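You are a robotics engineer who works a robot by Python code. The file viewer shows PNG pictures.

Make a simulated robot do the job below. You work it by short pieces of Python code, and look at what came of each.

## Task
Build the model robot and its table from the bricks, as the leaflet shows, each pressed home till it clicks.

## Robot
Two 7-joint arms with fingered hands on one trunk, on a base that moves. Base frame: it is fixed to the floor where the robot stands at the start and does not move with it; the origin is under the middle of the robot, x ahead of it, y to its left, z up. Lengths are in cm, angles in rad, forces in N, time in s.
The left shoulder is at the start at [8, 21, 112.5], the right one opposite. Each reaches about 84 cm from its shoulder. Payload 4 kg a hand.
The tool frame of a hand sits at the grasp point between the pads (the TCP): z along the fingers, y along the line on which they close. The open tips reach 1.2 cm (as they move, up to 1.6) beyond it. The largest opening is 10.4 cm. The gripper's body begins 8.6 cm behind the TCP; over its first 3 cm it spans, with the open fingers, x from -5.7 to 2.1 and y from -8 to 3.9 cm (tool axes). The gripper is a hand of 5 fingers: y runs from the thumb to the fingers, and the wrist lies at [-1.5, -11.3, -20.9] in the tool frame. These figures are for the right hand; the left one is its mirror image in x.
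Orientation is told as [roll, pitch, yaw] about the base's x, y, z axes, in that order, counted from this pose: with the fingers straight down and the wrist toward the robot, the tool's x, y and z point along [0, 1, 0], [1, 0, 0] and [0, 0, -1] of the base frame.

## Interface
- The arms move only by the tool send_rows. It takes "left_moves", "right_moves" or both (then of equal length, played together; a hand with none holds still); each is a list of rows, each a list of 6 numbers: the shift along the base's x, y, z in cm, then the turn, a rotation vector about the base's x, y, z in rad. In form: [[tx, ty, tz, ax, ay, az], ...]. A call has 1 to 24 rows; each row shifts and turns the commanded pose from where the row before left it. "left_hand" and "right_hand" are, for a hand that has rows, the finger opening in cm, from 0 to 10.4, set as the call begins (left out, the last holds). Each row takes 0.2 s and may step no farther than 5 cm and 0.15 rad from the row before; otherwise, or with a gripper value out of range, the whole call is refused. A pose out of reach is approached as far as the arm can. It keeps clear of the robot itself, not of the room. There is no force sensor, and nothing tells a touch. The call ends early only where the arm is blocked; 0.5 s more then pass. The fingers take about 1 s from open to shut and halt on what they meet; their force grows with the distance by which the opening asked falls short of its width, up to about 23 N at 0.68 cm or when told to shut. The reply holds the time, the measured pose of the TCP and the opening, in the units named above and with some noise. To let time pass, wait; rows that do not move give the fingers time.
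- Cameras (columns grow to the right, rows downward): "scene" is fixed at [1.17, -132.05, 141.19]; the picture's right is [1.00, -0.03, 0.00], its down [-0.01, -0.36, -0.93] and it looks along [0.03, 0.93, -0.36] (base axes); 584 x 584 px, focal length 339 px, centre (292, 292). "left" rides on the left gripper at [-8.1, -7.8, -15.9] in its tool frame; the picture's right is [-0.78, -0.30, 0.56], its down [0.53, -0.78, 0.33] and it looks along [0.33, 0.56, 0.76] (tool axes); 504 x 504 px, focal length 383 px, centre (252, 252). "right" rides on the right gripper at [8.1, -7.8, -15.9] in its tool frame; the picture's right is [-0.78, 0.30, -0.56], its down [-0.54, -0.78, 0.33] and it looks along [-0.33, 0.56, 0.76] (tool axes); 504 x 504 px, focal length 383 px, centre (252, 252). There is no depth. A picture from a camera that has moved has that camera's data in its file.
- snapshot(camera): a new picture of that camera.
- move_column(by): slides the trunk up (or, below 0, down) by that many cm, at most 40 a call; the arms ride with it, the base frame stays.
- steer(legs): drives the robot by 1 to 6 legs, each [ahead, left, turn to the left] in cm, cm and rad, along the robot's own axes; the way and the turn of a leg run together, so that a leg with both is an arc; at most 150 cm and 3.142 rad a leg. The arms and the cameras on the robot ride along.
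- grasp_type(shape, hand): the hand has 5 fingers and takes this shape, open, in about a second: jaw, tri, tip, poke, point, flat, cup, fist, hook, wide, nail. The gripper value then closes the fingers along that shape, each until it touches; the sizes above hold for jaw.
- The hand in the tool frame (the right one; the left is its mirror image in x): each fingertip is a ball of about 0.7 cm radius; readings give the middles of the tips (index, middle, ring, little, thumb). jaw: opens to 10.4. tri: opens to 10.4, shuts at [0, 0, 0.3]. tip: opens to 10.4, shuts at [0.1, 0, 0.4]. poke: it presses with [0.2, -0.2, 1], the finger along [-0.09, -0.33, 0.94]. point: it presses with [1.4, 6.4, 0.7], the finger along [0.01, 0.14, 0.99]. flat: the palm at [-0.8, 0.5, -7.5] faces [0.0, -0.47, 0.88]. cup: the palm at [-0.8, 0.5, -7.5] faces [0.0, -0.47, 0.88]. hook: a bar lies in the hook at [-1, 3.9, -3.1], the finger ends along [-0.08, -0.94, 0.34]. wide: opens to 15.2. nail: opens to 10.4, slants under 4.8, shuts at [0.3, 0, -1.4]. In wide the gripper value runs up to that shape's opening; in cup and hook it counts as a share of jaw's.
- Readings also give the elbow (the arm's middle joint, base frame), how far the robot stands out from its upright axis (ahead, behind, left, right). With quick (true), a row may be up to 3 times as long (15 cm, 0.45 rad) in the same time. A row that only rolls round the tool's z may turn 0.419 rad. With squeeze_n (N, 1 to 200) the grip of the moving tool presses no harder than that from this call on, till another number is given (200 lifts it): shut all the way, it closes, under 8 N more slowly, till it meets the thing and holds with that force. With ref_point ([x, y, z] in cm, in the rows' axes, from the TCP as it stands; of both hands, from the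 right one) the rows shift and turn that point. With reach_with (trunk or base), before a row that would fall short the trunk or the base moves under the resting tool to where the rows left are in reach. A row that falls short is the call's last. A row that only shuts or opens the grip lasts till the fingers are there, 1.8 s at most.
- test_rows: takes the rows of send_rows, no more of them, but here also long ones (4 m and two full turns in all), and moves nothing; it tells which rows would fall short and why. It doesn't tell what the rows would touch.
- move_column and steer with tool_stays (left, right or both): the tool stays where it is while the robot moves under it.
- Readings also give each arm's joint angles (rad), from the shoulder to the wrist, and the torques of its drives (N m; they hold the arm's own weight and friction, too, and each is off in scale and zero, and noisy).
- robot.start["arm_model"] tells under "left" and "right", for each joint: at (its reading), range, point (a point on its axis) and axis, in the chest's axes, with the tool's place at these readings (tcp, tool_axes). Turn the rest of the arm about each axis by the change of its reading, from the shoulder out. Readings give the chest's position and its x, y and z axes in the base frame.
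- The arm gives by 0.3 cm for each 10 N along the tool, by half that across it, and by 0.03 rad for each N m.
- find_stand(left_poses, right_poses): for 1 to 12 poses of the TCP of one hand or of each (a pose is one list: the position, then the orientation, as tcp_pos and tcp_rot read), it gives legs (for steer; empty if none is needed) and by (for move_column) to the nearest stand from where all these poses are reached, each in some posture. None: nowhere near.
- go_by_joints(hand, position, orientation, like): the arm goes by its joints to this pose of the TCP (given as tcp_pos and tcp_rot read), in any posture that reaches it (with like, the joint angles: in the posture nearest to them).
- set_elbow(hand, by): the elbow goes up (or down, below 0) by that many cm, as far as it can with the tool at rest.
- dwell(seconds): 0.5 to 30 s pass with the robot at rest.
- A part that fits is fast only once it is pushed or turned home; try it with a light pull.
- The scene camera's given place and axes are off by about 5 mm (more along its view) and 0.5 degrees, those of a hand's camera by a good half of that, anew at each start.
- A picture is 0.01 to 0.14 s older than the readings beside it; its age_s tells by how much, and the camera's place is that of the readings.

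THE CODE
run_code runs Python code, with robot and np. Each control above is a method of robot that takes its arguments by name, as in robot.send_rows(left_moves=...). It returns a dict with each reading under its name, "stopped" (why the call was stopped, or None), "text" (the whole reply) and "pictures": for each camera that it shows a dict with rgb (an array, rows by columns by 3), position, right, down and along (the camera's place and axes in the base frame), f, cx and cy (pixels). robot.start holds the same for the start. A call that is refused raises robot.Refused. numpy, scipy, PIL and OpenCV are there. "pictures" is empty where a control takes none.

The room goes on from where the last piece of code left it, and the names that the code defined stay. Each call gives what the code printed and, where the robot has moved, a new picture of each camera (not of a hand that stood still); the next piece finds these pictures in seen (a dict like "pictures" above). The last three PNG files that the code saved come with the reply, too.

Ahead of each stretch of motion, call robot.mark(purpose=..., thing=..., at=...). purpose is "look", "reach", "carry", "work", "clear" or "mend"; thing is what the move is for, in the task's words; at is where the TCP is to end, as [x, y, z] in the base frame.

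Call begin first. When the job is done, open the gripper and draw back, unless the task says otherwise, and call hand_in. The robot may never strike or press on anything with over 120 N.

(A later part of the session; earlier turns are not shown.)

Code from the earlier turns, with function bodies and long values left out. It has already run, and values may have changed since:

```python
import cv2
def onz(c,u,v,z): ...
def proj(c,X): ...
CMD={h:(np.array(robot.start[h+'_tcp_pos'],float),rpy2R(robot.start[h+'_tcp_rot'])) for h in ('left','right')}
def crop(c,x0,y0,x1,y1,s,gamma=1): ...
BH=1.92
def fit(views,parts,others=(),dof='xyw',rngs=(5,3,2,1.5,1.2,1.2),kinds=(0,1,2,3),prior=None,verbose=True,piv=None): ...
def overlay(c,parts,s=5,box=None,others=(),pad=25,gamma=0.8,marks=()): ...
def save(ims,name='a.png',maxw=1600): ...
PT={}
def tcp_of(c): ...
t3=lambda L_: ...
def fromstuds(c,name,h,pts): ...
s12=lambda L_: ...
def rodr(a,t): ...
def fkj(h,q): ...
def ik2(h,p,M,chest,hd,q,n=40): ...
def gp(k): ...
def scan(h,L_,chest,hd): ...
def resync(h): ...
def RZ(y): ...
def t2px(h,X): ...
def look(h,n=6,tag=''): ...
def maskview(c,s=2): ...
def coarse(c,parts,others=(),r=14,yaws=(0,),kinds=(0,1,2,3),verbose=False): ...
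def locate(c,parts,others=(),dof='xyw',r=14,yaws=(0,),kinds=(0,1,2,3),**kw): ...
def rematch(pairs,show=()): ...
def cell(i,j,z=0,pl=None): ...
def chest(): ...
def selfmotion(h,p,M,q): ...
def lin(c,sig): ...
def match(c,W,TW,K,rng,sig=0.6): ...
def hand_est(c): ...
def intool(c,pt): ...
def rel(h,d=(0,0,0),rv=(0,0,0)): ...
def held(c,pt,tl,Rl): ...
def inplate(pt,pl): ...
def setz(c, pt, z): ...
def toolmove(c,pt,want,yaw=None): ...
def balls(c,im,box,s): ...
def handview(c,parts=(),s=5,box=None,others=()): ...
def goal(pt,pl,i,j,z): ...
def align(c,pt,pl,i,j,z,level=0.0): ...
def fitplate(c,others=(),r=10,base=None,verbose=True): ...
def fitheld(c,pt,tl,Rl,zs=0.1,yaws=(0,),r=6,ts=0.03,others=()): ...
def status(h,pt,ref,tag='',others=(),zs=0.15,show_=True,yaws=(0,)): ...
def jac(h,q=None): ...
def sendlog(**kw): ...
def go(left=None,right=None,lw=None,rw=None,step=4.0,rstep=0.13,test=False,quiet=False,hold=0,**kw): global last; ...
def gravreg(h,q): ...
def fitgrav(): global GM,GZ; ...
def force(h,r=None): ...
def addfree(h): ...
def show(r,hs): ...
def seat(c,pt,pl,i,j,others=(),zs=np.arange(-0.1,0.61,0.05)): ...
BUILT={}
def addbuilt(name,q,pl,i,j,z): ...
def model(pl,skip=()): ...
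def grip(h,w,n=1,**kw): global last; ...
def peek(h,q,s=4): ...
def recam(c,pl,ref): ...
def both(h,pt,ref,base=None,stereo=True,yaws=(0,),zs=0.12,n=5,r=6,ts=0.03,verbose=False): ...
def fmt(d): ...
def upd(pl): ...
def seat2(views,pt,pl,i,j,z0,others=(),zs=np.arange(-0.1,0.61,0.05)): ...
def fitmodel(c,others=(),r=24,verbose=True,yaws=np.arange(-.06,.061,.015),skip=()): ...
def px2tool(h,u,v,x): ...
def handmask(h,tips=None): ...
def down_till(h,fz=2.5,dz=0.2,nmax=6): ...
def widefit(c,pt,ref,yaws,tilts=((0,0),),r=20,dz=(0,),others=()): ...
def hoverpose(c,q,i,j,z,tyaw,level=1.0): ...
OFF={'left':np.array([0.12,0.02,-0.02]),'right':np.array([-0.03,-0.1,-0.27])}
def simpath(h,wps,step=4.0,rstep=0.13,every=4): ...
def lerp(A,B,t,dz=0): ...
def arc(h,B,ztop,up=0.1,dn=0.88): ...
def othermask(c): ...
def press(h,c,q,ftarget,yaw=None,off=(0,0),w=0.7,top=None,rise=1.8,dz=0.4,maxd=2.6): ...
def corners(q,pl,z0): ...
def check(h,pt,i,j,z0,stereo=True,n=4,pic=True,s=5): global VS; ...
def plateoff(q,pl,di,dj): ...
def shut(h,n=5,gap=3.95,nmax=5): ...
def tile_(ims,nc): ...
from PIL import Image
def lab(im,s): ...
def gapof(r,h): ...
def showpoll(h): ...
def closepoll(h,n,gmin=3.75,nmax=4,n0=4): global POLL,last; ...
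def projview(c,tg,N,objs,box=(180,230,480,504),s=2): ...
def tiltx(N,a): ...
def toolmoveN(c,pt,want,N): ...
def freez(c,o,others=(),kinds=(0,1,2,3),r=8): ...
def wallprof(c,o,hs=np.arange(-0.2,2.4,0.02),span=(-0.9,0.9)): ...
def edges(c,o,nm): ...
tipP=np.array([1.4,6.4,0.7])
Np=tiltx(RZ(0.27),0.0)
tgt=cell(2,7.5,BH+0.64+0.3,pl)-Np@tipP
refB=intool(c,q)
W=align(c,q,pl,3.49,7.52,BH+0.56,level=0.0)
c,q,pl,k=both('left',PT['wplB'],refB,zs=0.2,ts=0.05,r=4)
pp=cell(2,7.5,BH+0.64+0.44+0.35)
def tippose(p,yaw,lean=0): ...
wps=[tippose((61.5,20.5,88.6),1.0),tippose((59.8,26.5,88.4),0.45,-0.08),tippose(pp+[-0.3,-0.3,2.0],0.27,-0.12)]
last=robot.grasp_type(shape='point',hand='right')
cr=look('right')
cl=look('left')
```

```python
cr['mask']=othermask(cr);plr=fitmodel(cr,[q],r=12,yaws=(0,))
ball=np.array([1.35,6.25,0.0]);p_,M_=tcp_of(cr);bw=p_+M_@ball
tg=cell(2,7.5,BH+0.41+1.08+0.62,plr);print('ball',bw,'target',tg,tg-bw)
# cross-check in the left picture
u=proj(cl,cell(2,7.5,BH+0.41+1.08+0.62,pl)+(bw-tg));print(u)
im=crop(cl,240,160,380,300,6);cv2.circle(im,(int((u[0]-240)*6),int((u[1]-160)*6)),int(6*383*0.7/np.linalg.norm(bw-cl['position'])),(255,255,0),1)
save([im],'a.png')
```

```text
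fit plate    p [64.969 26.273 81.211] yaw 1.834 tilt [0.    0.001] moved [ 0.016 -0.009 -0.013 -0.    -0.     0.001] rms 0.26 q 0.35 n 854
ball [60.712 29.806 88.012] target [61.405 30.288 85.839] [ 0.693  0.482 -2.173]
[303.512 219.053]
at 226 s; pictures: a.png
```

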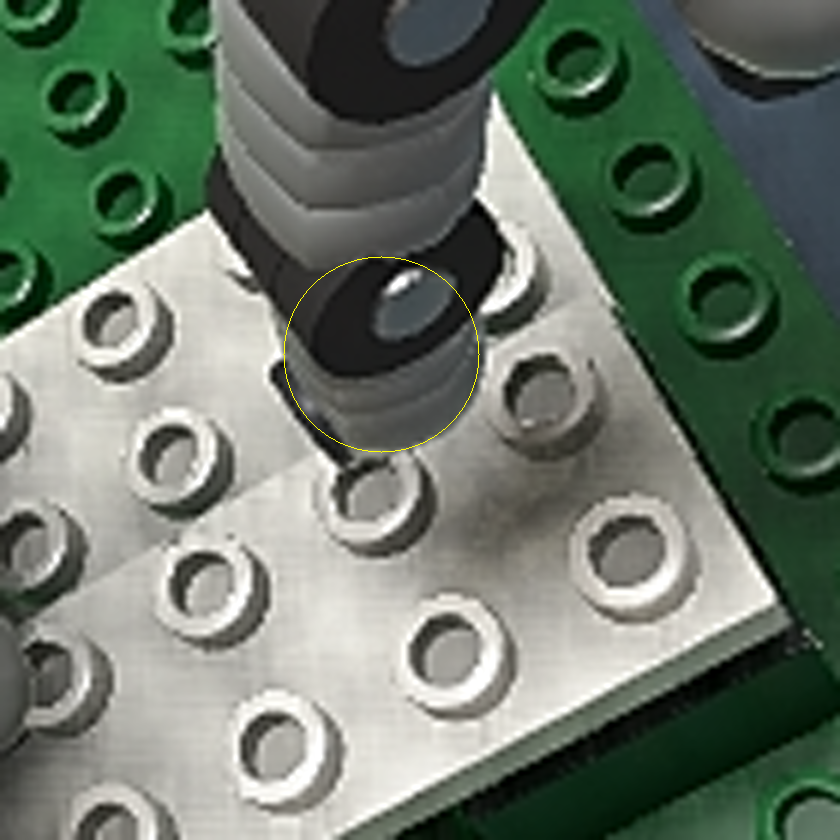

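```python
dR=tg-bw
robot.mark(purpose='work',thing='second white 2x6 plate',at=[float(v) for v in CMD['right'][0]+dR-[0,0,0.9]])
go(right=[rel('right',dR+[0,0,0.9]),rel('right',dR+[0,0,0.1])],step=0.8)
go(right=[rel('right',(0,0,-0.7))],left=[rel('left',(0,0,-0.6))],step=0.3);dr=0.7;dl=0.6
for it in range(4):
    fr,fl=force('right')[2],force('left')[2]
    sr=0.25 if fr<16 and dr<1.9 else 0;sl=0.2 if fl<11 and dl<1.2 else 0
    if sr==0 and sl==0: break
    go(right=[rel('right',(0,0,-sr))],left=[rel('left',(0,0,-sl))]);dr+=sr;dl+=sl
pa=robot.snapshot(camera='left')['pictures']['left'];pa2=robot.snapshot(camera='right')['pictures']['right']
print(last['right_fingertips'][0])
if force('right')[2]>12:
    go(left=[rel('left',(0,0,dl-0.41+0.5))],step=0.3);print(force('right'),np.array(last['left_fingertips'])[[0,4]])
    go(left=[rel('left',(0,0,0.7))],step=0.35);print(force('right'),np.array(last['left_fingertips'])[[0,4]])
cl=look('left');cr=look('right')
Image.fromarray(tile_([crop(pa,180,120,440,380,3,.8),crop(cl,180,120,440,380,3,.8),crop(pa2,150,100,350,300,4,.8),crop(cr,150,100,350,300,4,.8)],2)).save('a.png')
```

```text
right t 227.0 pos [55.94 27.4  84.97] rot [-0.004 -0.121  0.269] err [-0.12  0.09  0.2 ] [-0.004 -0.002 -0.001] w 9.58 F [-0.9 -0.8  1.5] el [46. -7. 98.] 
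left t 228.0 pos [64.99 32.66 83.96] rot [-0.1    0.063 -1.3  ] err [-0.1  -0.06  0.22] [-0.007  0.001  0.008] w 3.45 F [ 3.1 -0.2  5.7] el [ 40.  58. 106.] 
right t 228.0 pos [56.04 27.44 84.59] rot [ 0.001 -0.13   0.267] err [-0.02  0.13  0.52] [ 0.004 -0.009 -0.003] w 9.58 F [-1.4 -1.2  6.6] el [46. -7. 98.] 
left t 228.5 pos [65.02 32.61 83.92] rot [-0.095  0.064 -1.305] err [-0.07 -0.11  0.38] [-0.005 -0.003  0.003] w 3.36 F [ 3.3 -0.7  9.1] el [ 39.  58. 106.] 
right t 228.5 pos [55.79 27.39 84.3 ] rot [ 0.002 -0.137  0.267] err [-0.27  0.08  0.48] [ 0.006 -0.016 -0.003] w 9.58 F [-2.  -2.   9.2] el [46. -7. 97.] 
left t 229.2 pos [65.2  32.59 83.84] rot [-0.095  0.064 -1.305] err [ 0.11 -0.13  0.5 ] [-0.005 -0.003  0.003] w 3.27 F [ 3.2 -0.1 11.6] el [ 39.  58. 106.] 
right t 229.2 pos [55.98 27.4  84.31] rot [ 0.001 -0.142  0.264] err [-0.08  0.09  0.74] [ 0.007 -0.021 -0.006] w 0.0 F [-1.3 -2.8  9.5] el [46. -7. 97.] 
left t 229.9 pos [65.17 32.64 83.87] rot [-0.099  0.059 -1.302] err [ 0.08 -0.08  0.53] [-0.011 -0.001  0.006] w 3.27 F [ 2.4  0.5 12. ] el [ 39.  58. 106.] 
right t 229.9 pos [55.93 27.28 84.21] rot [ 0.001 -0.145  0.264] err [-0.13 -0.03  0.89] [ 0.008 -0.024 -0.006] w 9.59 F [-1.1 -3.3 10.9] el [46. -7. 97.] 
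left t 230.4 pos [65.12 32.66 83.84] rot [-0.097  0.059 -1.302] err [ 0.03 -0.06  0.5 ] [-0.01  -0.003  0.006] w 3.34 F [ 2.   1.9 12.8] el [ 39.  58. 106.] 
right t 230.4 pos [55.96 27.38 84.19] rot [ 0.003 -0.149  0.263] err [-0.1   0.07  1.12] [ 0.011 -0.027 -0.007] w 0.0 F [-1.7 -3.4 14.2] el [46. -7. 97.] 
[1.36, 6.38, 0.04]
left t 232.4 pos [64.97 32.78 84.5 ] rot [-0.097  0.07  -1.31 ] err [-0.12  0.06  0.07] [ 0.001  0.    -0.002] w 3.55 F [0.4 0.7 0.7] el [ 39.  58. 106.] 
[ 0.2 -2.  13.5] [[-0.15  2.42 -1.39]
 [-0.16 -2.44 -1.52]]
left t 233.2 pos [65.   32.75 85.15] rot [-0.097  0.07  -1.31 ] err [-0.09  0.03  0.02] [ 0.001  0.    -0.002] w 3.55 F [ 0.3 -0.2 -0.6] el [ 39.  58. 106.] 
[ 0.5 -2.  12.9] [[-0.15  2.42 -1.39]
 [-0.16 -2.44 -1.52]]
at 233 s; pictures: scene, right, left, a.png
```

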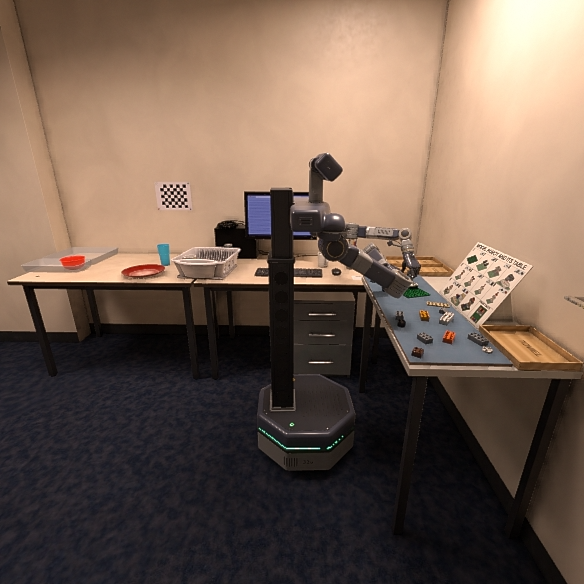

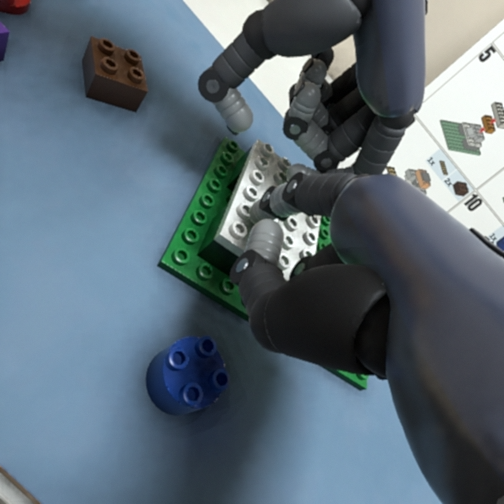

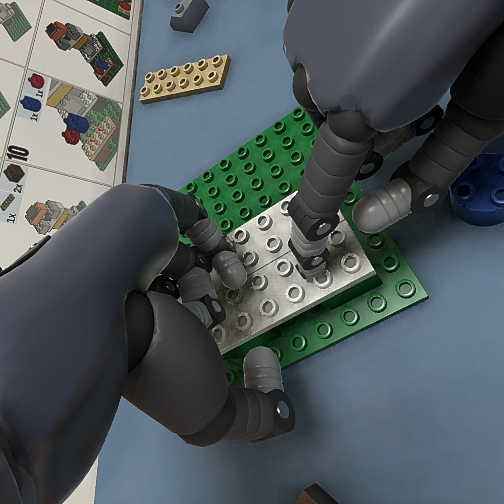

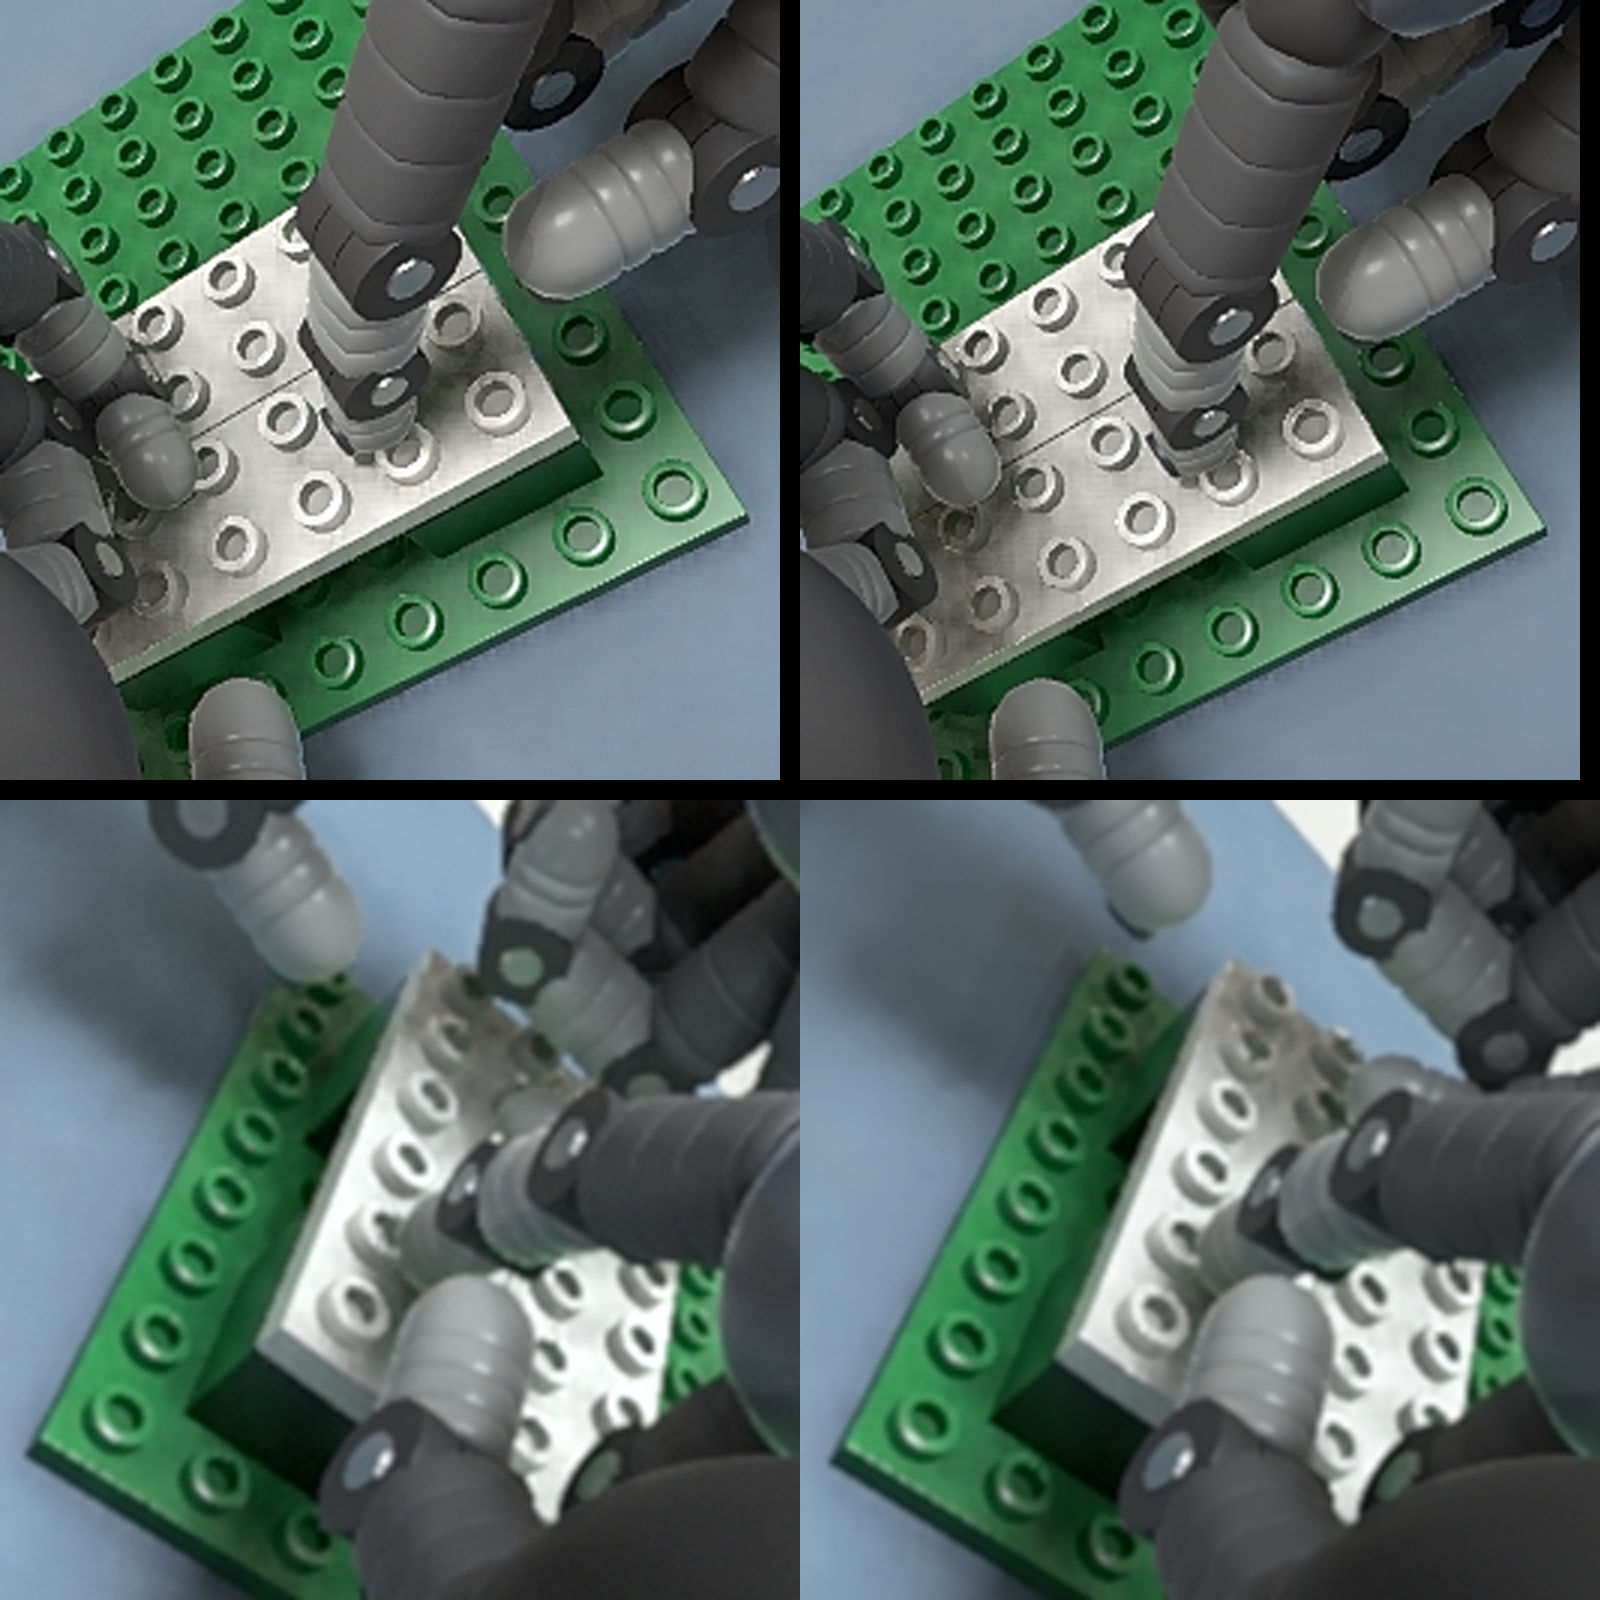

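```python
robot.mark(purpose='clear',thing='second white 2x6 plate',at=[float(v) for v in CMD['right'][0]+[0,-4,4.5]])
go(right=[rel('right',(0,0,2.6)),rel('right',(0,-4,4.5))],step=1.6)
c,q,pl,z=check('left',PT['wplB'],3.5,7.5,BH)
print(PT['plate'].p,PT['plate'].yaw)
```

```text
right t 234.8 pos [55.93 23.54 88.  ] rot [-0.002 -0.12   0.269] err [-0.13  0.23  0.43] [-0.002 -0.001 -0.001] w 9.58 F [ 0.  -0.2 -0.1] el [ 47. -10.  99.] 
fit plate    p [64.986 26.274 81.17 ] yaw 1.834 tilt [ 0.    -0.005] moved [-0.002  0.004 -0.001  0.002  0.     0.   ] rms 0.24 q 0.47 n 1228
fit plate    p [64.862 26.45  81.31 ] yaw 1.840 tilt [ 0.003 -0.001] moved [-0.011 -0.     0.004  0.     0.001  0.   ] rms 0.25 q 0.40 n 1331
   seat -0.031 (score 0.43)  free fit: i 3.500 j 7.509 z 1.889 yaw -0.002 tilt [-0.012 -0.002]
fit wplB     p [63.74  30.898 83.693] yaw -2.879 tilt [-0.003 -0.003] moved [ 0.011 -0.002 -0.003] rms 0.28 q 0.42 n 782
   corners {'i6.5 j8.5': -0.01, 'i6.5 j6.5': -0.0, 'i0.5 j8.5': -0.04, 'i0.5 j6.5': -0.03}
[64.986 26.274 81.23 ] 1.8336102019405622
at 235 s; pictures: scene, right, a.png
```

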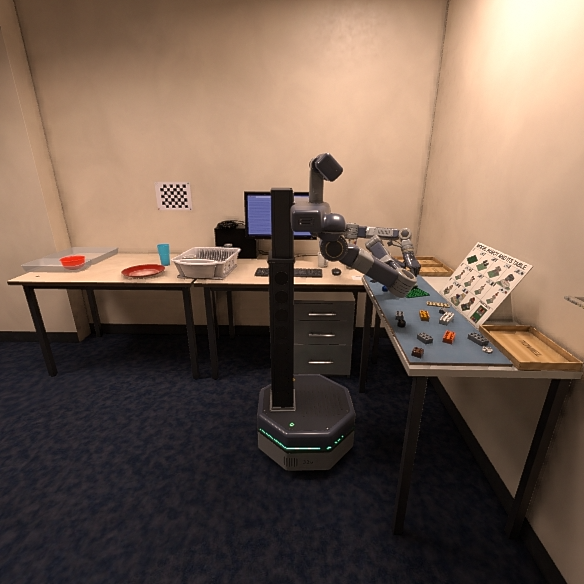

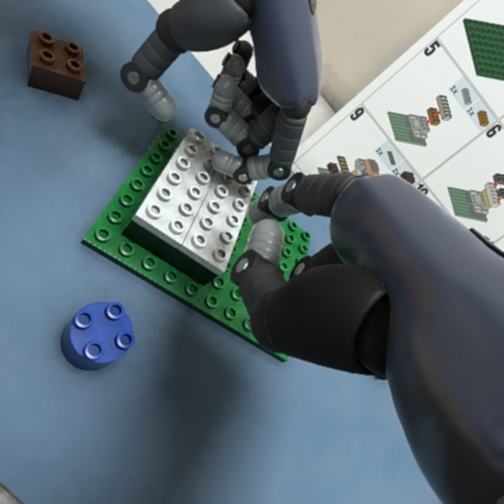

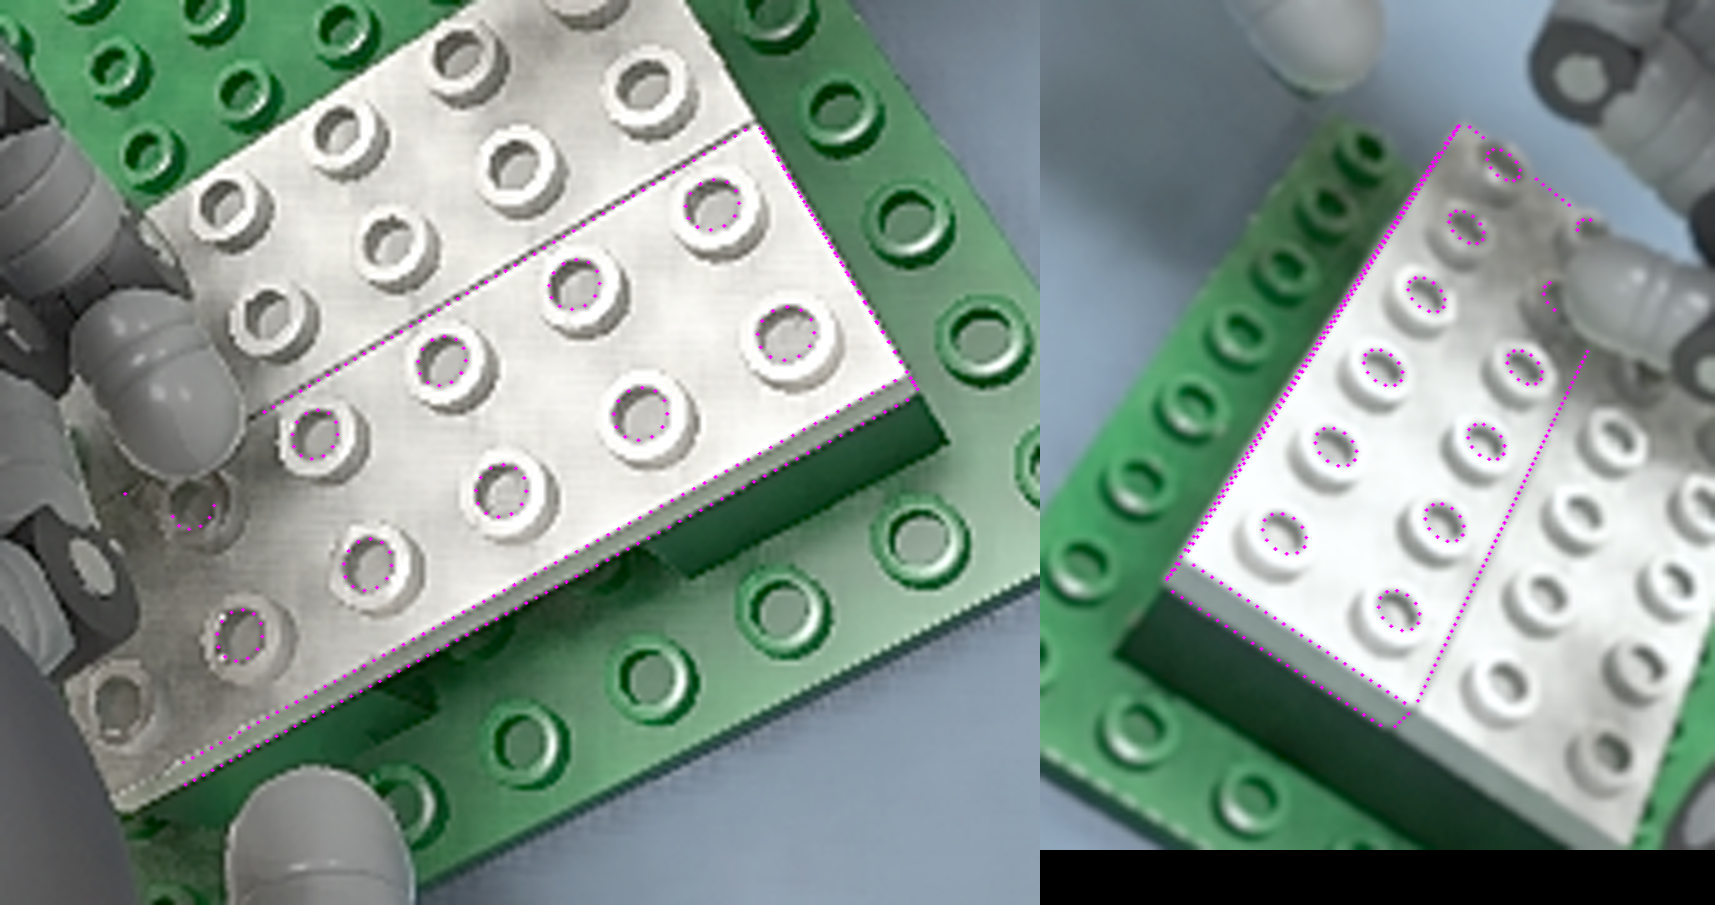

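```python
addbuilt('wplB',q,pl,3.5,7.5,BH);print(BUILT)
def graspB(h,name,yaw,zt,dz,off=(0,0)):
    o=PT[name];N_=RZ(yaw);return (o.p-N_@np.array([off[0],off[1],zt])+[0,0,dz]+OFF[h],N_)
g4=PT['gray4'];yw=g4.yaw+np.pi/2;B=graspB('right','gray4',yw,1.3,2.6)
robot.mark(purpose='reach',thing='gray 2x4 brick',at=[float(v) for v in B[0]-[0,0,2.6]])
last=robot.grasp_type(shape='tri',hand='right')
PARK=(np.array([72.5,44.0,90.5]),RZ(-1.374))
wr=arc('right',B,88.0);simpath('right',wr)
go(right=wr,left=[rel('left',(0.8,1.5,2.5)),PARK],rw=4.3,step=4,hold=1)
c=look('right');q=g4.copy();coarse(c,q,(),16,np.arange(-.09,.091,.03));fit(c,q,(),dof='xyw',rngs=(3,2,1.5,1.2,1.2));print(intool(c,q)[0])
save([overlay(c,[q],4,(100,200,340,440),gamma=.8)],'a.png',2000)
```

```text
{'blackB': (1.5, 6.5, 0, 2), 'blackA': (5.5, 6.5, 0, 2), 'wplA': (3.5, 5.5, 1.92, 1), 'wplB': (3.5, 7.5, 1.92, 1)}
0 [ 0.17  1.08 -1.4   1.84  0.4  -1.58  1.19] margin 0.42 elbow [ 46. -13.  98.]
4 [ 0.63  1.08 -1.41  1.95  0.58 -1.42  0.88] margin 0.58 elbow [ 40. -24.  98.]
8 [ 0.99  1.12 -1.35  1.83  0.89 -1.24  0.43] margin 0.74 elbow [ 33. -30.  99.]
12 [ 1.12  1.2  -1.26  1.42  1.21 -1.15 -0.11] margin 0.75 elbow [ 31. -32. 101.]
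15 [ 1.09  1.19 -1.23  1.16  1.3  -1.1  -0.36] margin 0.78 elbow [ 31. -32. 101.]
left t 240.3 pos [72.46 43.89 90.47] rot [-0.002  0.002 -1.376] err [-0.04 -0.11 -0.03] [ 0.002  0.002 -0.002] w 3.55 F [0.2 0.1 0.3] el [ 41.  57. 109.] 
right t 240.3 pos [ 71.28 -26.11  85.18] rot [-0.004 -0.004  0.291] err [0.04 0.08 0.25] [-0.003 -0.005 -0.003] w 4.22 F [ 0.3  0.  -0.3] el [ 31. -32. 100.] 
fit gray4    p [ 71.187 -26.11   81.301] yaw -1.280 tilt [0. 0.] moved [ 0.006 -0.033 -0.003] rms 0.22 q 0.50 n 284
[0.057 0.001 4.052]
at 240 s; pictures: scene, right, left, a.png
```

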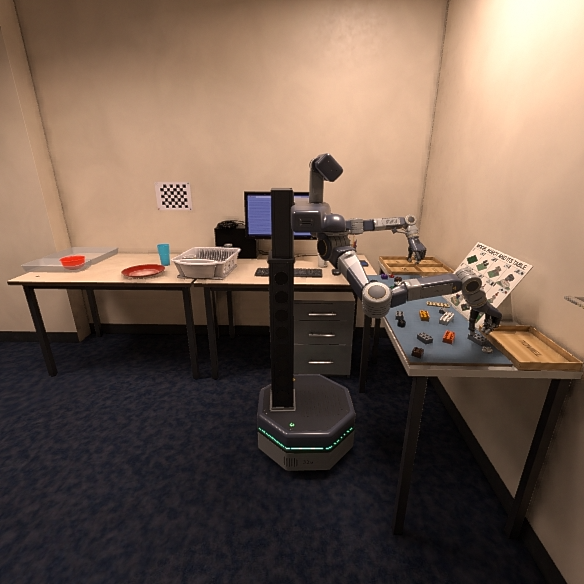

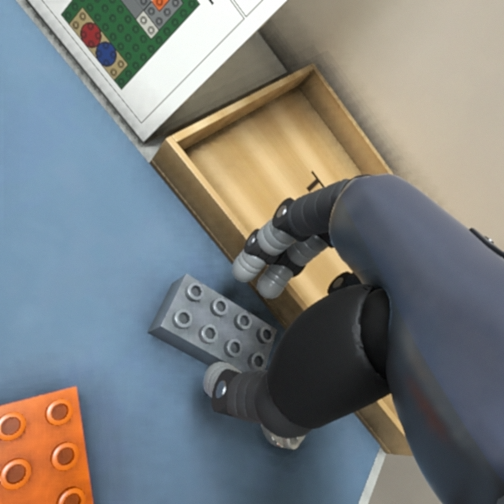

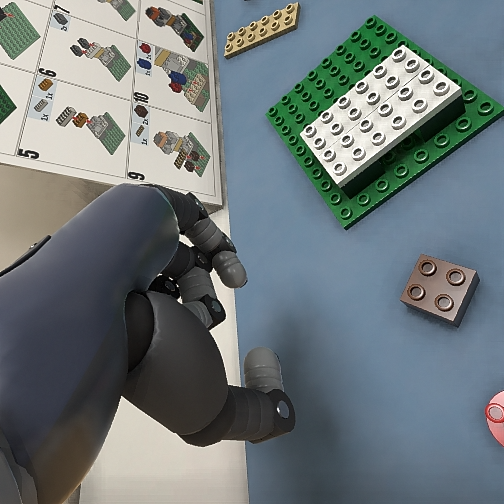

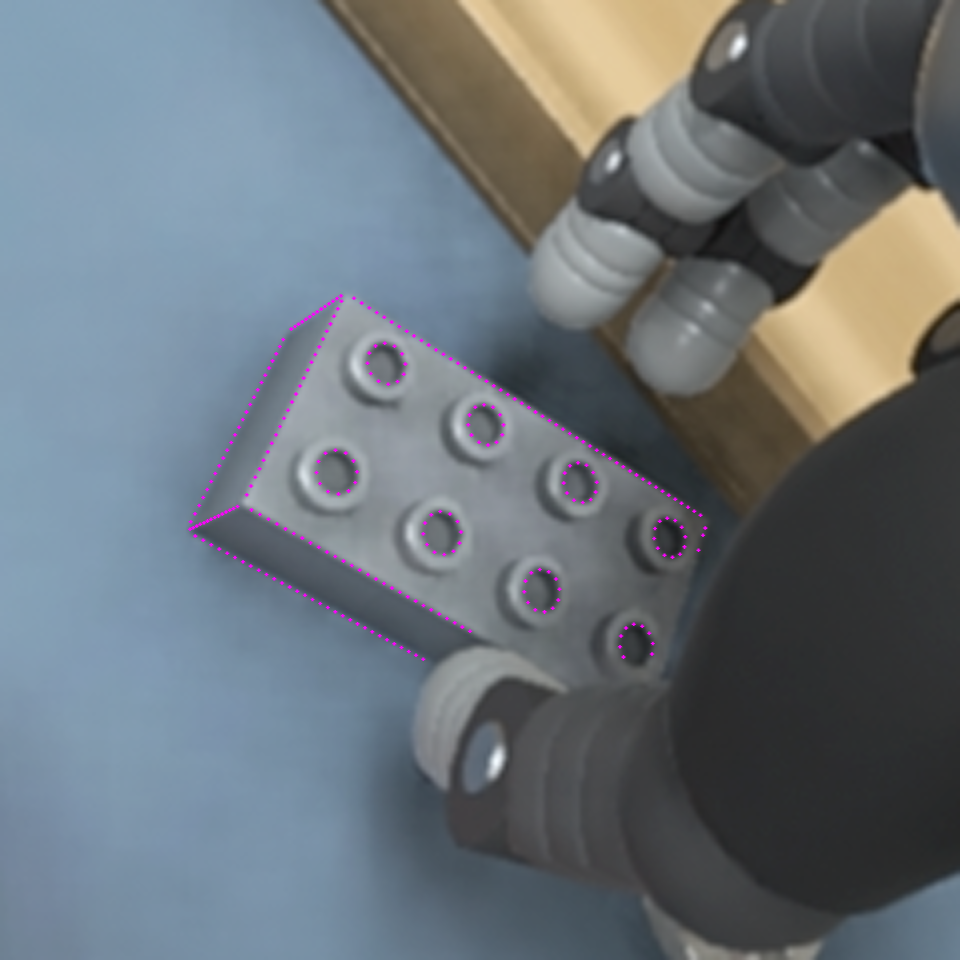

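```python
A_=onz(c,179.5,200,81.15);B_=onz(c,285,326,81.15);print(A_,B_)
dw=(B_-A_)/np.linalg.norm(B_-A_);nw=np.array([-dw[1],dw[0],0]);nw*=np.sign(nw[0])
def onplane(c,u,v,P,n):
    d=np.array(c['along'])+np.array(c['right'])*(u-c['cx'])/c['f']+np.array(c['down'])*(v-c['cy'])/c['f'];o=np.array(c['position']);return o+d*((P-o)@n)/(d@n)
for u,v in ((202.5,200),(302.5,311),(170,138),(152,162)): print(onplane(c,u,v,A_,nw))
print('brick centre to wall',(A_-q.p)@nw)
N=RZ(q.yaw+np.pi/2)
for nm,t_ in (('mid tip',(-0.9,2.9,0.35)),('DIP',(-0.9,4.1,-1.7)),('PIP',(-0.9,5.2,-4.0))): X=q.p+N@(np.array(t_)-[0,0,1.3]);print(nm,X,(A_-X)@nw)
# triangulate the index joints from the left camera's earlier view of this hand
im=crop(c,200,170,400,330,5,.7);p_,M_=tcp_of(c)
for t_,r_ in (((0.88,2.85,0.37),.7),((0.9,4.1,-1.7),.85),((0.9,5.2,-4.0),.95),((-0.9,2.85,0.37),.7),((-0.9,4.1,-1.7),.85)):
    X=p_+M_@np.array(t_);u=proj(c,X);cv2.circle(im,(int((u[0]-200)*5),int((u[1]-170)*5)),int(5*383*r_/((X-c['position'])@c['along'])),(255,255,0),1)
save([im],'a.png')
```

```text
[ 76.203 -19.284  81.15 ] [ 75.716 -29.964  81.15 ]
[ 76.158 -20.254  82.916]
[ 75.746 -29.298  83.533]
[ 76.327 -16.553  84.196]
[ 76.329 -16.511  81.49 ]
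brick centre to wall 4.699898777763962
mid tip [ 74.223 -26.139  82.251] 1.6653948583046085
DIP [ 75.373 -25.795  84.301] 0.5327673733138146
PIP [ 76.426 -25.479  86.601] -0.5054744879277572
at 240 s; pictures: a.png
```

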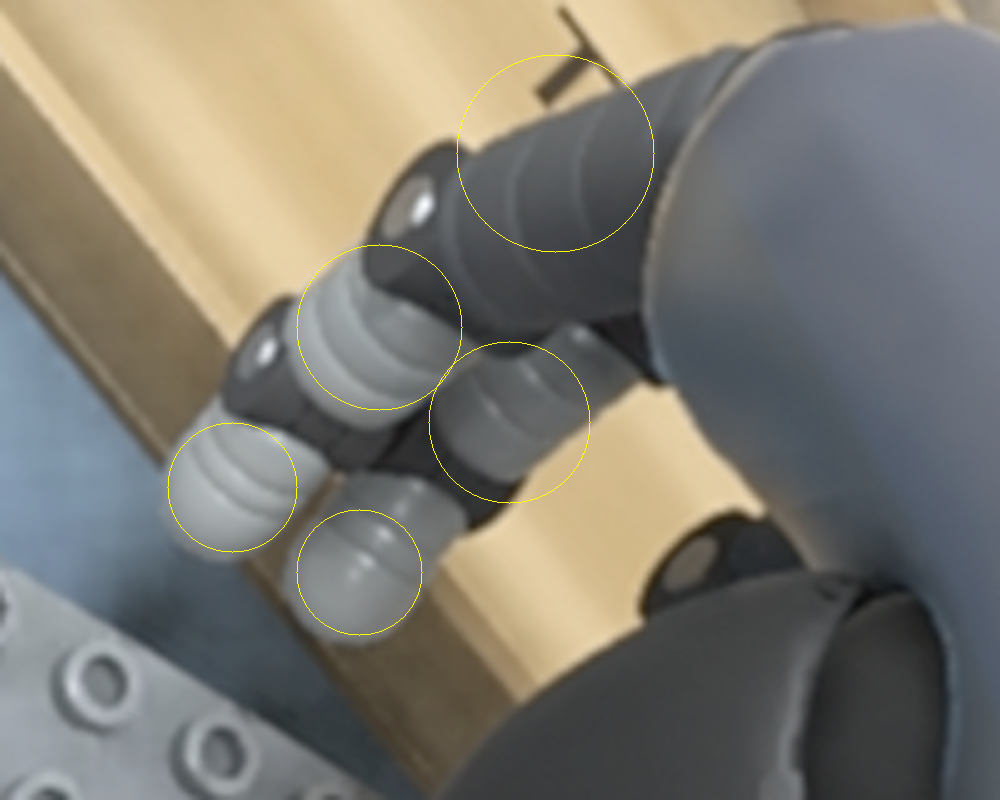

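```python
def totool(c,u,v,x):
    p_,M_=tcp_of(c);X=onplane(c,u,v,p_+M_@np.array([x,0,0]),M_[:,0]);return M_.T@(X-p_)
for nm,(u,v),x in (('tip',(228,490),0.88),('DIP hub',(264,349),1.7),('PIP hub',(413,199),1.8)): print(nm,totool(c,200+u/5,170+v/5,x))
for op,sx,sy in ((4.3,0,0),(3.8,-0.4,0.15),(3.8,-0.8,0.15)):
    yb=(op+1.45)/2
    for nm,t_ in (('mid tip',(-0.9,yb,0.35)),('DIP',(-0.9,yb+1.45,-0.75)),('PIP',(-0.9,yb+2.4,-2.9))): X=q.p+N@(np.array(t_)-[sx,sy,1.3]);print(op,sx,nm,X,round((A_-X)@nw,2))
```

```text
tip [0.88  2.849 0.46 ]
DIP hub [ 1.7    3.565 -0.986]
PIP hub [ 1.8    4.303 -3.257]
4.3 0 mid tip [ 74.199 -26.147  82.251] 1.69
4.3 0 DIP [ 75.588 -25.73   83.351] 0.32
4.3 0 PIP [ 76.498 -25.458  85.501] -0.58
3.8 -0.4 mid tip [ 73.701 -25.878  82.251] 2.2
3.8 -0.4 DIP [ 75.09  -25.462  83.351] 0.83
3.8 -0.4 PIP [ 76.    -25.189  85.501] -0.07
3.8 -0.8 mid tip [ 73.586 -25.495  82.251] 2.33
3.8 -0.8 DIP [ 74.975 -25.079  83.351] 0.96
3.8 -0.8 PIP [ 75.885 -24.806  85.501] 0.07
at 240 s; pictures: none, as the robot has not moved
```

```python
PT['gray4']=q.copy()
W=toolmove(c,q,(-0.4,0.08,1.3),q.yaw+np.pi/2)
go(right=[(W[0]+[0,0,1.9],W[1]),W],rw=3.8,step=0.8)
b0=robot.snapshot(camera='right')['pictures']['right']
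if abs(force('right')[2])<3:
    grip('right',0,squeeze_n=6)
    robot.mark(purpose='carry',thing='gray 2x4 brick',at=[float(v) for v in cell(3.5,7.5,2.56+1.8)])
    go(right=[rel('right',(-0.3,0,3.0))],step=1.0);print(np.array(last['right_fingertips'])[[0,1,4]].tolist())
c=look('right',3)
q=widefit(c,PT['gray4'],(np.array([-0.4,-0.3,1.8]),RZ(PT['gray4'].yaw+np.pi/2).T@PT['gray4'].R),yaws=(-0.15,-0.07,0,0.07,0.15),dz=(0,2.4),r=14)
save([crop(b0,120,200,340,440,3,.8),overlay(c,[q],3,(120,200,340,440),gamma=.8)],'a.png',2000)
```

```text
right t 241.7 pos [ 70.96 -25.53  82.53] rot [-0.002  0.005  0.291] err [-0.08  0.26  0.35] [-0.008  0.001 -0.003] w 3.79 F [-0.4 -0.1  0.1] el [ 31. -31.  99.] 
right t 242.8 pos [ 71.12 -25.5   82.82] rot [-0.002  0.003  0.293] err [0.08 0.29 0.64] [-0.007 -0.001 -0.001] w 1.49 F [2.6 0.7 5.3] el [ 31. -31.  99.] 
   tips [[1.04, 1.57, 0.5], [-0.9, 1.7, 0.56], [0.04, -2.27, 0.37]]
right t 244.1 pos [ 70.57 -25.54  85.52] rot [0.    0.005 0.291] err [-0.17  0.25  0.34] [-0.006  0.002 -0.003] w 1.56 F [-0.2 -0.  -0.3] el [ 31. -32. 100.] 
[[0.9, 1.44, 0.5], [-0.78, 1.7, 0.46], [-0.16, -2.0, 0.37]]
  score 0.44 in tool [-0.76  -0.153  1.671] yaw -1.172 tilt [ 0.005 -0.013] z 83.86
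  score 0.16 in tool [-1.134 -0.295  4.224] yaw -1.211 tilt [0.107 0.081] z 81.31
at 244 s; pictures: scene, right, a.png
```

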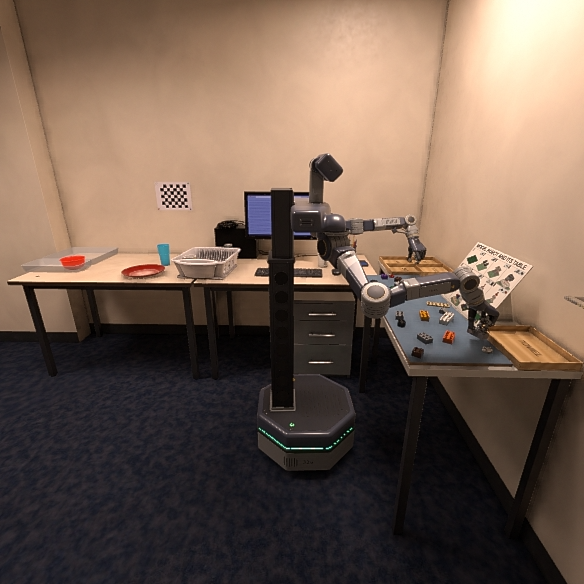

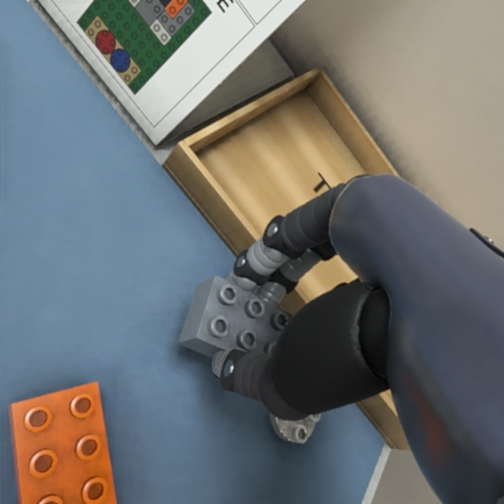

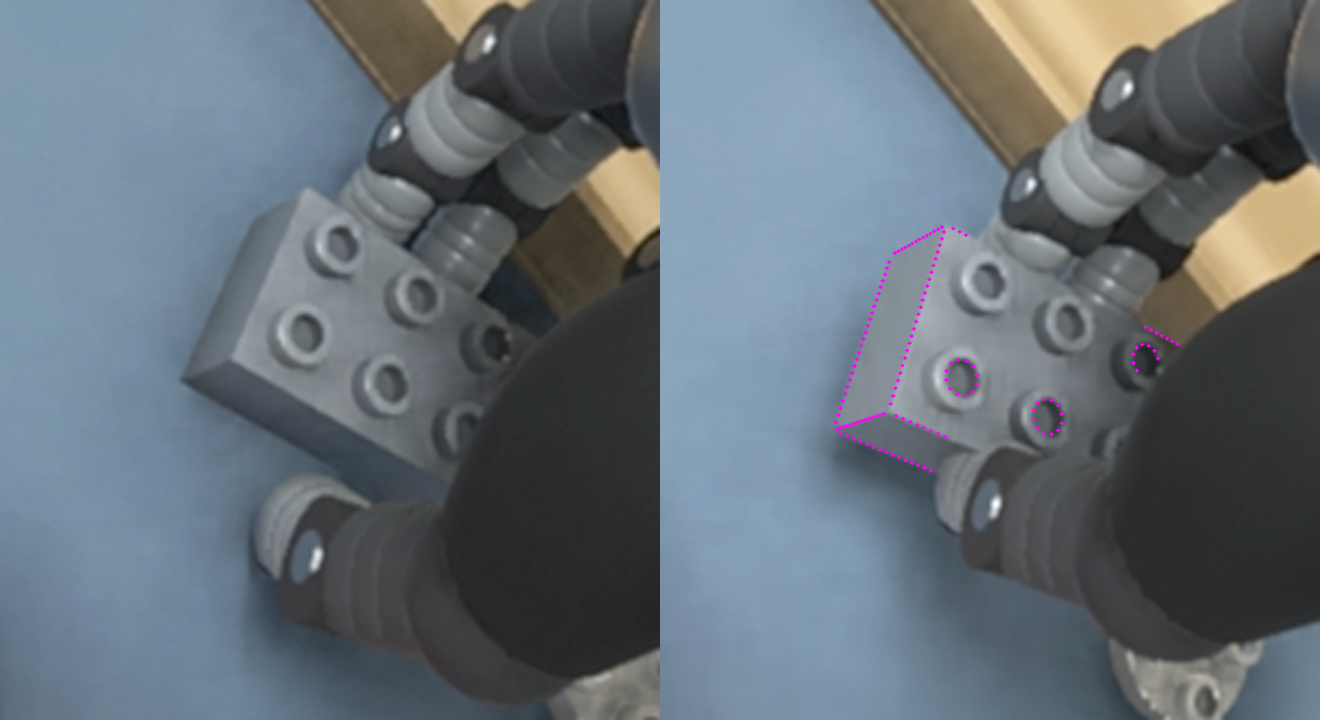

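```python
def carry(h,c,q,i,j,z,tyaw,ztop,name,step=4,rstep=0.13,r=10,stereo=True,level=1.0,via=None,pic=True):
    ref=intool(c,q);B=hoverpose(c,q,i,j,z,tyaw,level);wps=arc(h,B,ztop) if via is None else via(B)
    go(**{h:wps},step=step,rstep=rstep,hold=1);print('   tips',np.array(last[h+'_fingertips'])[[0,1,4]].tolist())
    c,q,pl,k=both(h,PT[name],ref,yaws=(-0.04,0,0.04),zs=0.15,ts=0.04,r=r,stereo=stereo,n=4);upd(pl)
    if pic: save([overlay(v,[q],5,others=model(pl),gamma=.75) for v in (c,k) if v is not None],'a.png',2000)
    return c,q,pl,k
c,q,pl,k=carry('right',c,q,3.5,7.5,2.56+1.2,1.73,88.6,'gray4')
```

```text
right t 248.7 pos [62.51 31.12 87.19] rot [-0.021  0.002  1.725] err [-0.4   0.27  0.21] [ 0.003 -0.007  0.   ] w 1.45 F [ 0.  -0.3  0.1] el [ 49.  -5. 104.] 
   tips [[1.01, 1.43, 0.53], [-0.91, 1.77, 0.42], [0.07, -2.03, 0.43]]
fit gray4    p [63.536 31.013 85.626] yaw 0.245 tilt [-0.014  0.001] moved [-0.01  -0.033  0.006 -0.004 -0.007 -0.015] rms 0.17 q 0.45 n 138
   mono   i 3.409 j 7.690 z 3.698 yaw -0.020 tilt [0.006 0.013] in tool [-0.759 -0.193  1.664]
fit gray4    p [63.506 30.949 85.74 ] yaw 0.242 tilt [-0.017  0.004] moved [-0.036 -0.059  0.114 -0.003 -0.003 -0.003] rms 0.25 q 0.39 n 273
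   stereo i 3.380 j 7.656 z 3.812 yaw -0.024 tilt [0.009 0.016] in tool [-0.722 -0.252  1.55 ]
at 249 s; pictures: scene, right, a.png
```

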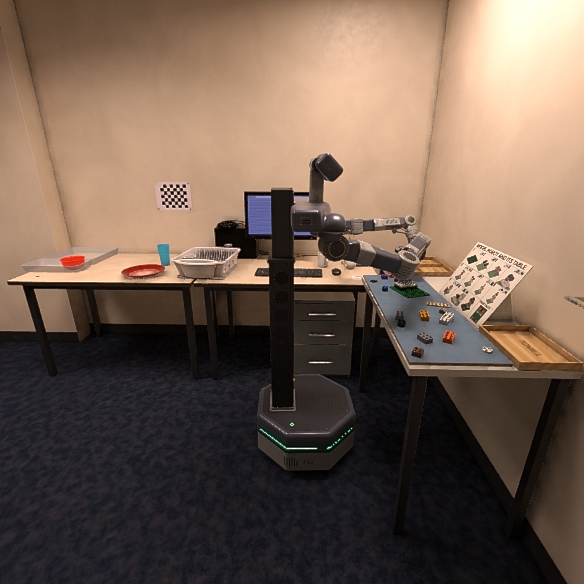

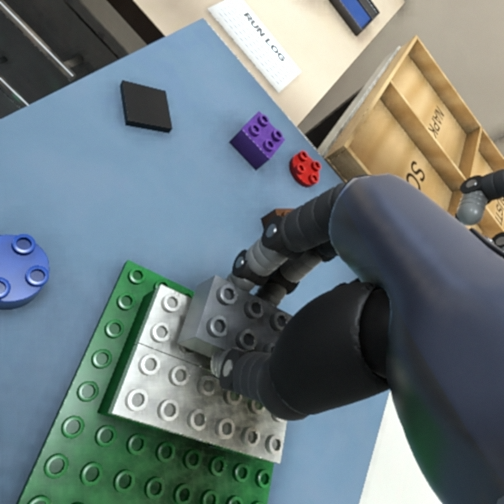

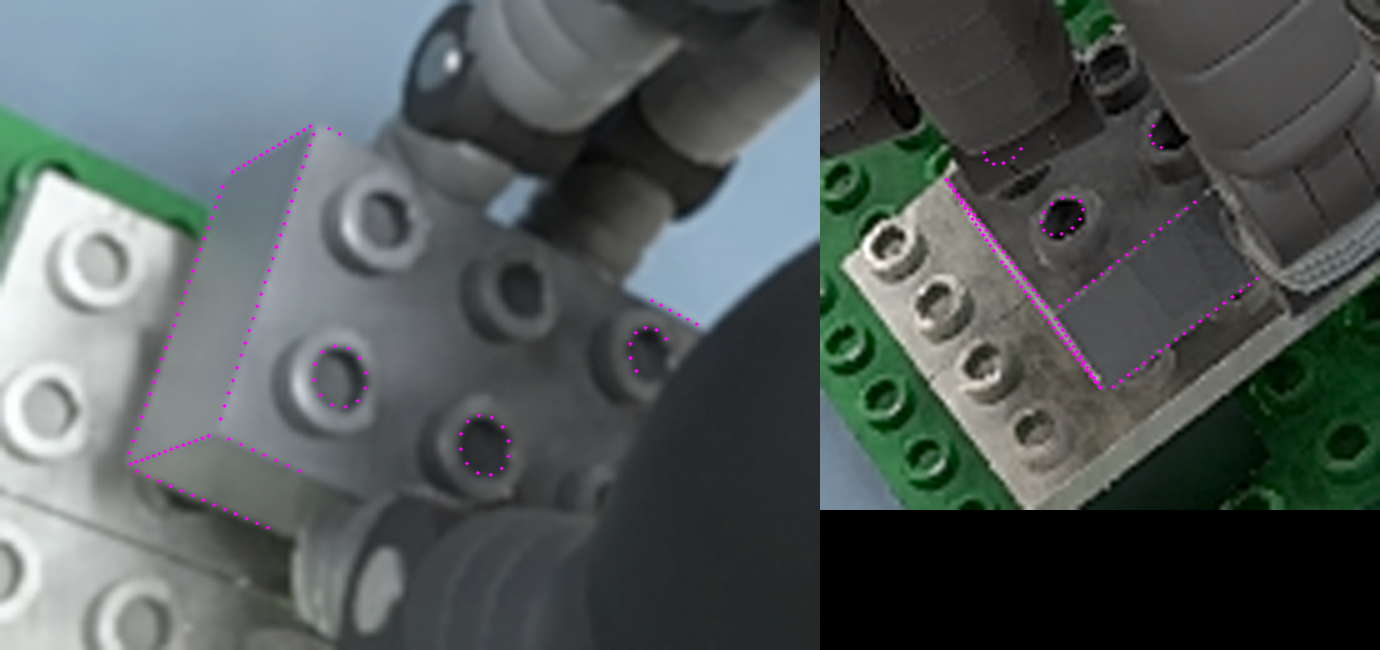

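```python
def trim(h,c,q,pl,name,i,j,z,level=0.0,stereo=True,r=5):
    ref=intool(c,q);go(**{h:[align(c,q,pl,i,j,z,level)]},step=0.5,hold=1)
    c,q,pl,k=both(h,PT[name],ref,zs=0.1,ts=0.03,r=r,stereo=stereo,n=4);upd(pl);return c,q,pl,k
c,q,pl,k=trim('right',c,q,pl,'gray4',3.5,7.5,2.56+0.68,level=0.7)
```

```text
right t 249.4 pos [62.97 30.87 86.57] rot [-0.005  0.002  1.749] err [-0.21  0.24  0.15] [-0.002 -0.003  0.   ] w 1.45 F [ 0.5 -0.2  0.5] el [ 49.  -4. 104.] 
fit gray4    p [63.778 30.722 85.22 ] yaw 0.266 tilt [-0.001  0.005] moved [ 0.007  0.006 -0.012  0.001 -0.001 -0.001] rms 0.21 q 0.36 n 137
   mono   i 3.545 j 7.468 z 3.290 yaw -0.002 tilt [ 0.005 -0.   ] in tool [-0.732 -0.246  1.562]
fit gray4    p [63.757 30.714 85.228] yaw 0.268 tilt [0.003 0.006] moved [-0.014 -0.006  0.008 -0.001  0.004  0.002] rms 0.28 q 0.34 n 260
   stereo i 3.532 j 7.467 z 3.298 yaw -0.000 tilt [ 0.006 -0.004] in tool [-0.71  -0.25   1.553]
at 249 s; pictures: scene, right
```

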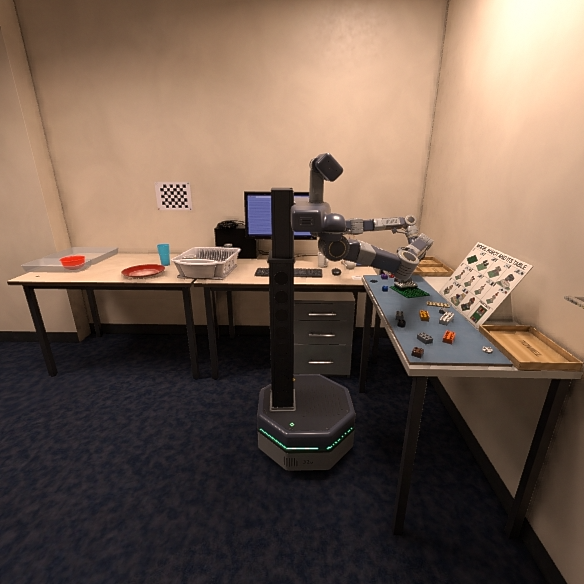

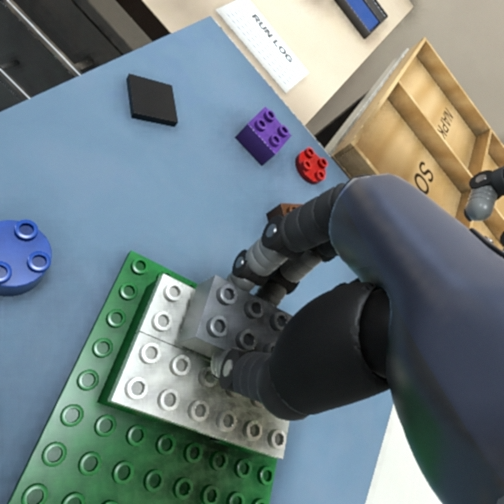

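```python
def setdown(h,c,q,pl,i,j,z0,zrel=0.3,w=4.2,rise=1.9,gain=0.7):
    d=inplate(q,pl);W=align(c,q,pl,d['i']+gain*(i-d['i']),d['j']+gain*(j-d['j']),z0+zrel);wk='lw' if h=='left' else 'rw'
    go(**{h:[(W[0],CMD[h][1])]},step=0.6);go(**{h:[rel(h)]},**{wk:w},hold=0);go(**{h:[rel(h,(0,0,rise))]},step=1.0)
PT['gray4'].R=q.R.copy()
setdown('right',c,q,pl,3.5,7.5,2.56,rise=2.0)
c,q,pl,z=check('right',PT['gray4'],3.5,7.5,2.56)
```

```text
right t 249.9 pos [63.04 31.05 86.22] rot [-0.004  0.001  1.748] err [-0.09  0.39  0.24] [-0.001 -0.002 -0.001] w 1.46 F [-0.2  0.4  0.2] el [ 49.  -4. 104.] 
right t 251.4 pos [63.06 31.03 86.19] rot [-0.004  0.001  1.748] err [-0.07  0.37  0.21] [-0.001 -0.002 -0.001] w 4.28 F [-0.3  0.3 -0.5] el [ 49.  -5. 104.] 
right t 252.2 pos [63.09 30.86 88.4 ] rot [-0.004  0.001  1.748] err [-0.04  0.2   0.42] [-0.001 -0.002 -0.001] w 4.25 F [ 0.5 -0.2 -0. ] el [ 49.  -4. 105.] 
fit plate    p [65.117 26.264 81.331] yaw 1.837 tilt [-0.    -0.001] moved [-0.003  0.001  0.005  0.    -0.    -0.   ] rms 0.32 q 0.31 n 1254
fit plate    p [64.969 26.303 81.211] yaw 1.833 tilt [ 0.002 -0.002] moved [-0.001  0.001 -0.022  0.001  0.001  0.001] rms 0.24 q 0.48 n 1321
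   seat 0.367 (score 0.34)  free fit: i 3.502 j 7.491 z 2.927 yaw -0.005 tilt [0.014 0.008]
fit gray4    p [63.854 30.89  84.888] yaw 0.266 tilt [-0.008 -0.006] moved [ 0.025  0.005 -0.007] rms 0.30 q 0.34 n 419
   corners {'i1.5 j6.5': 0.36, 'i1.5 j8.5': 0.37, 'i5.5 j6.5': 0.41, 'i5.5 j8.5': 0.42}
at 252 s; pictures: scene, right, a.png
```

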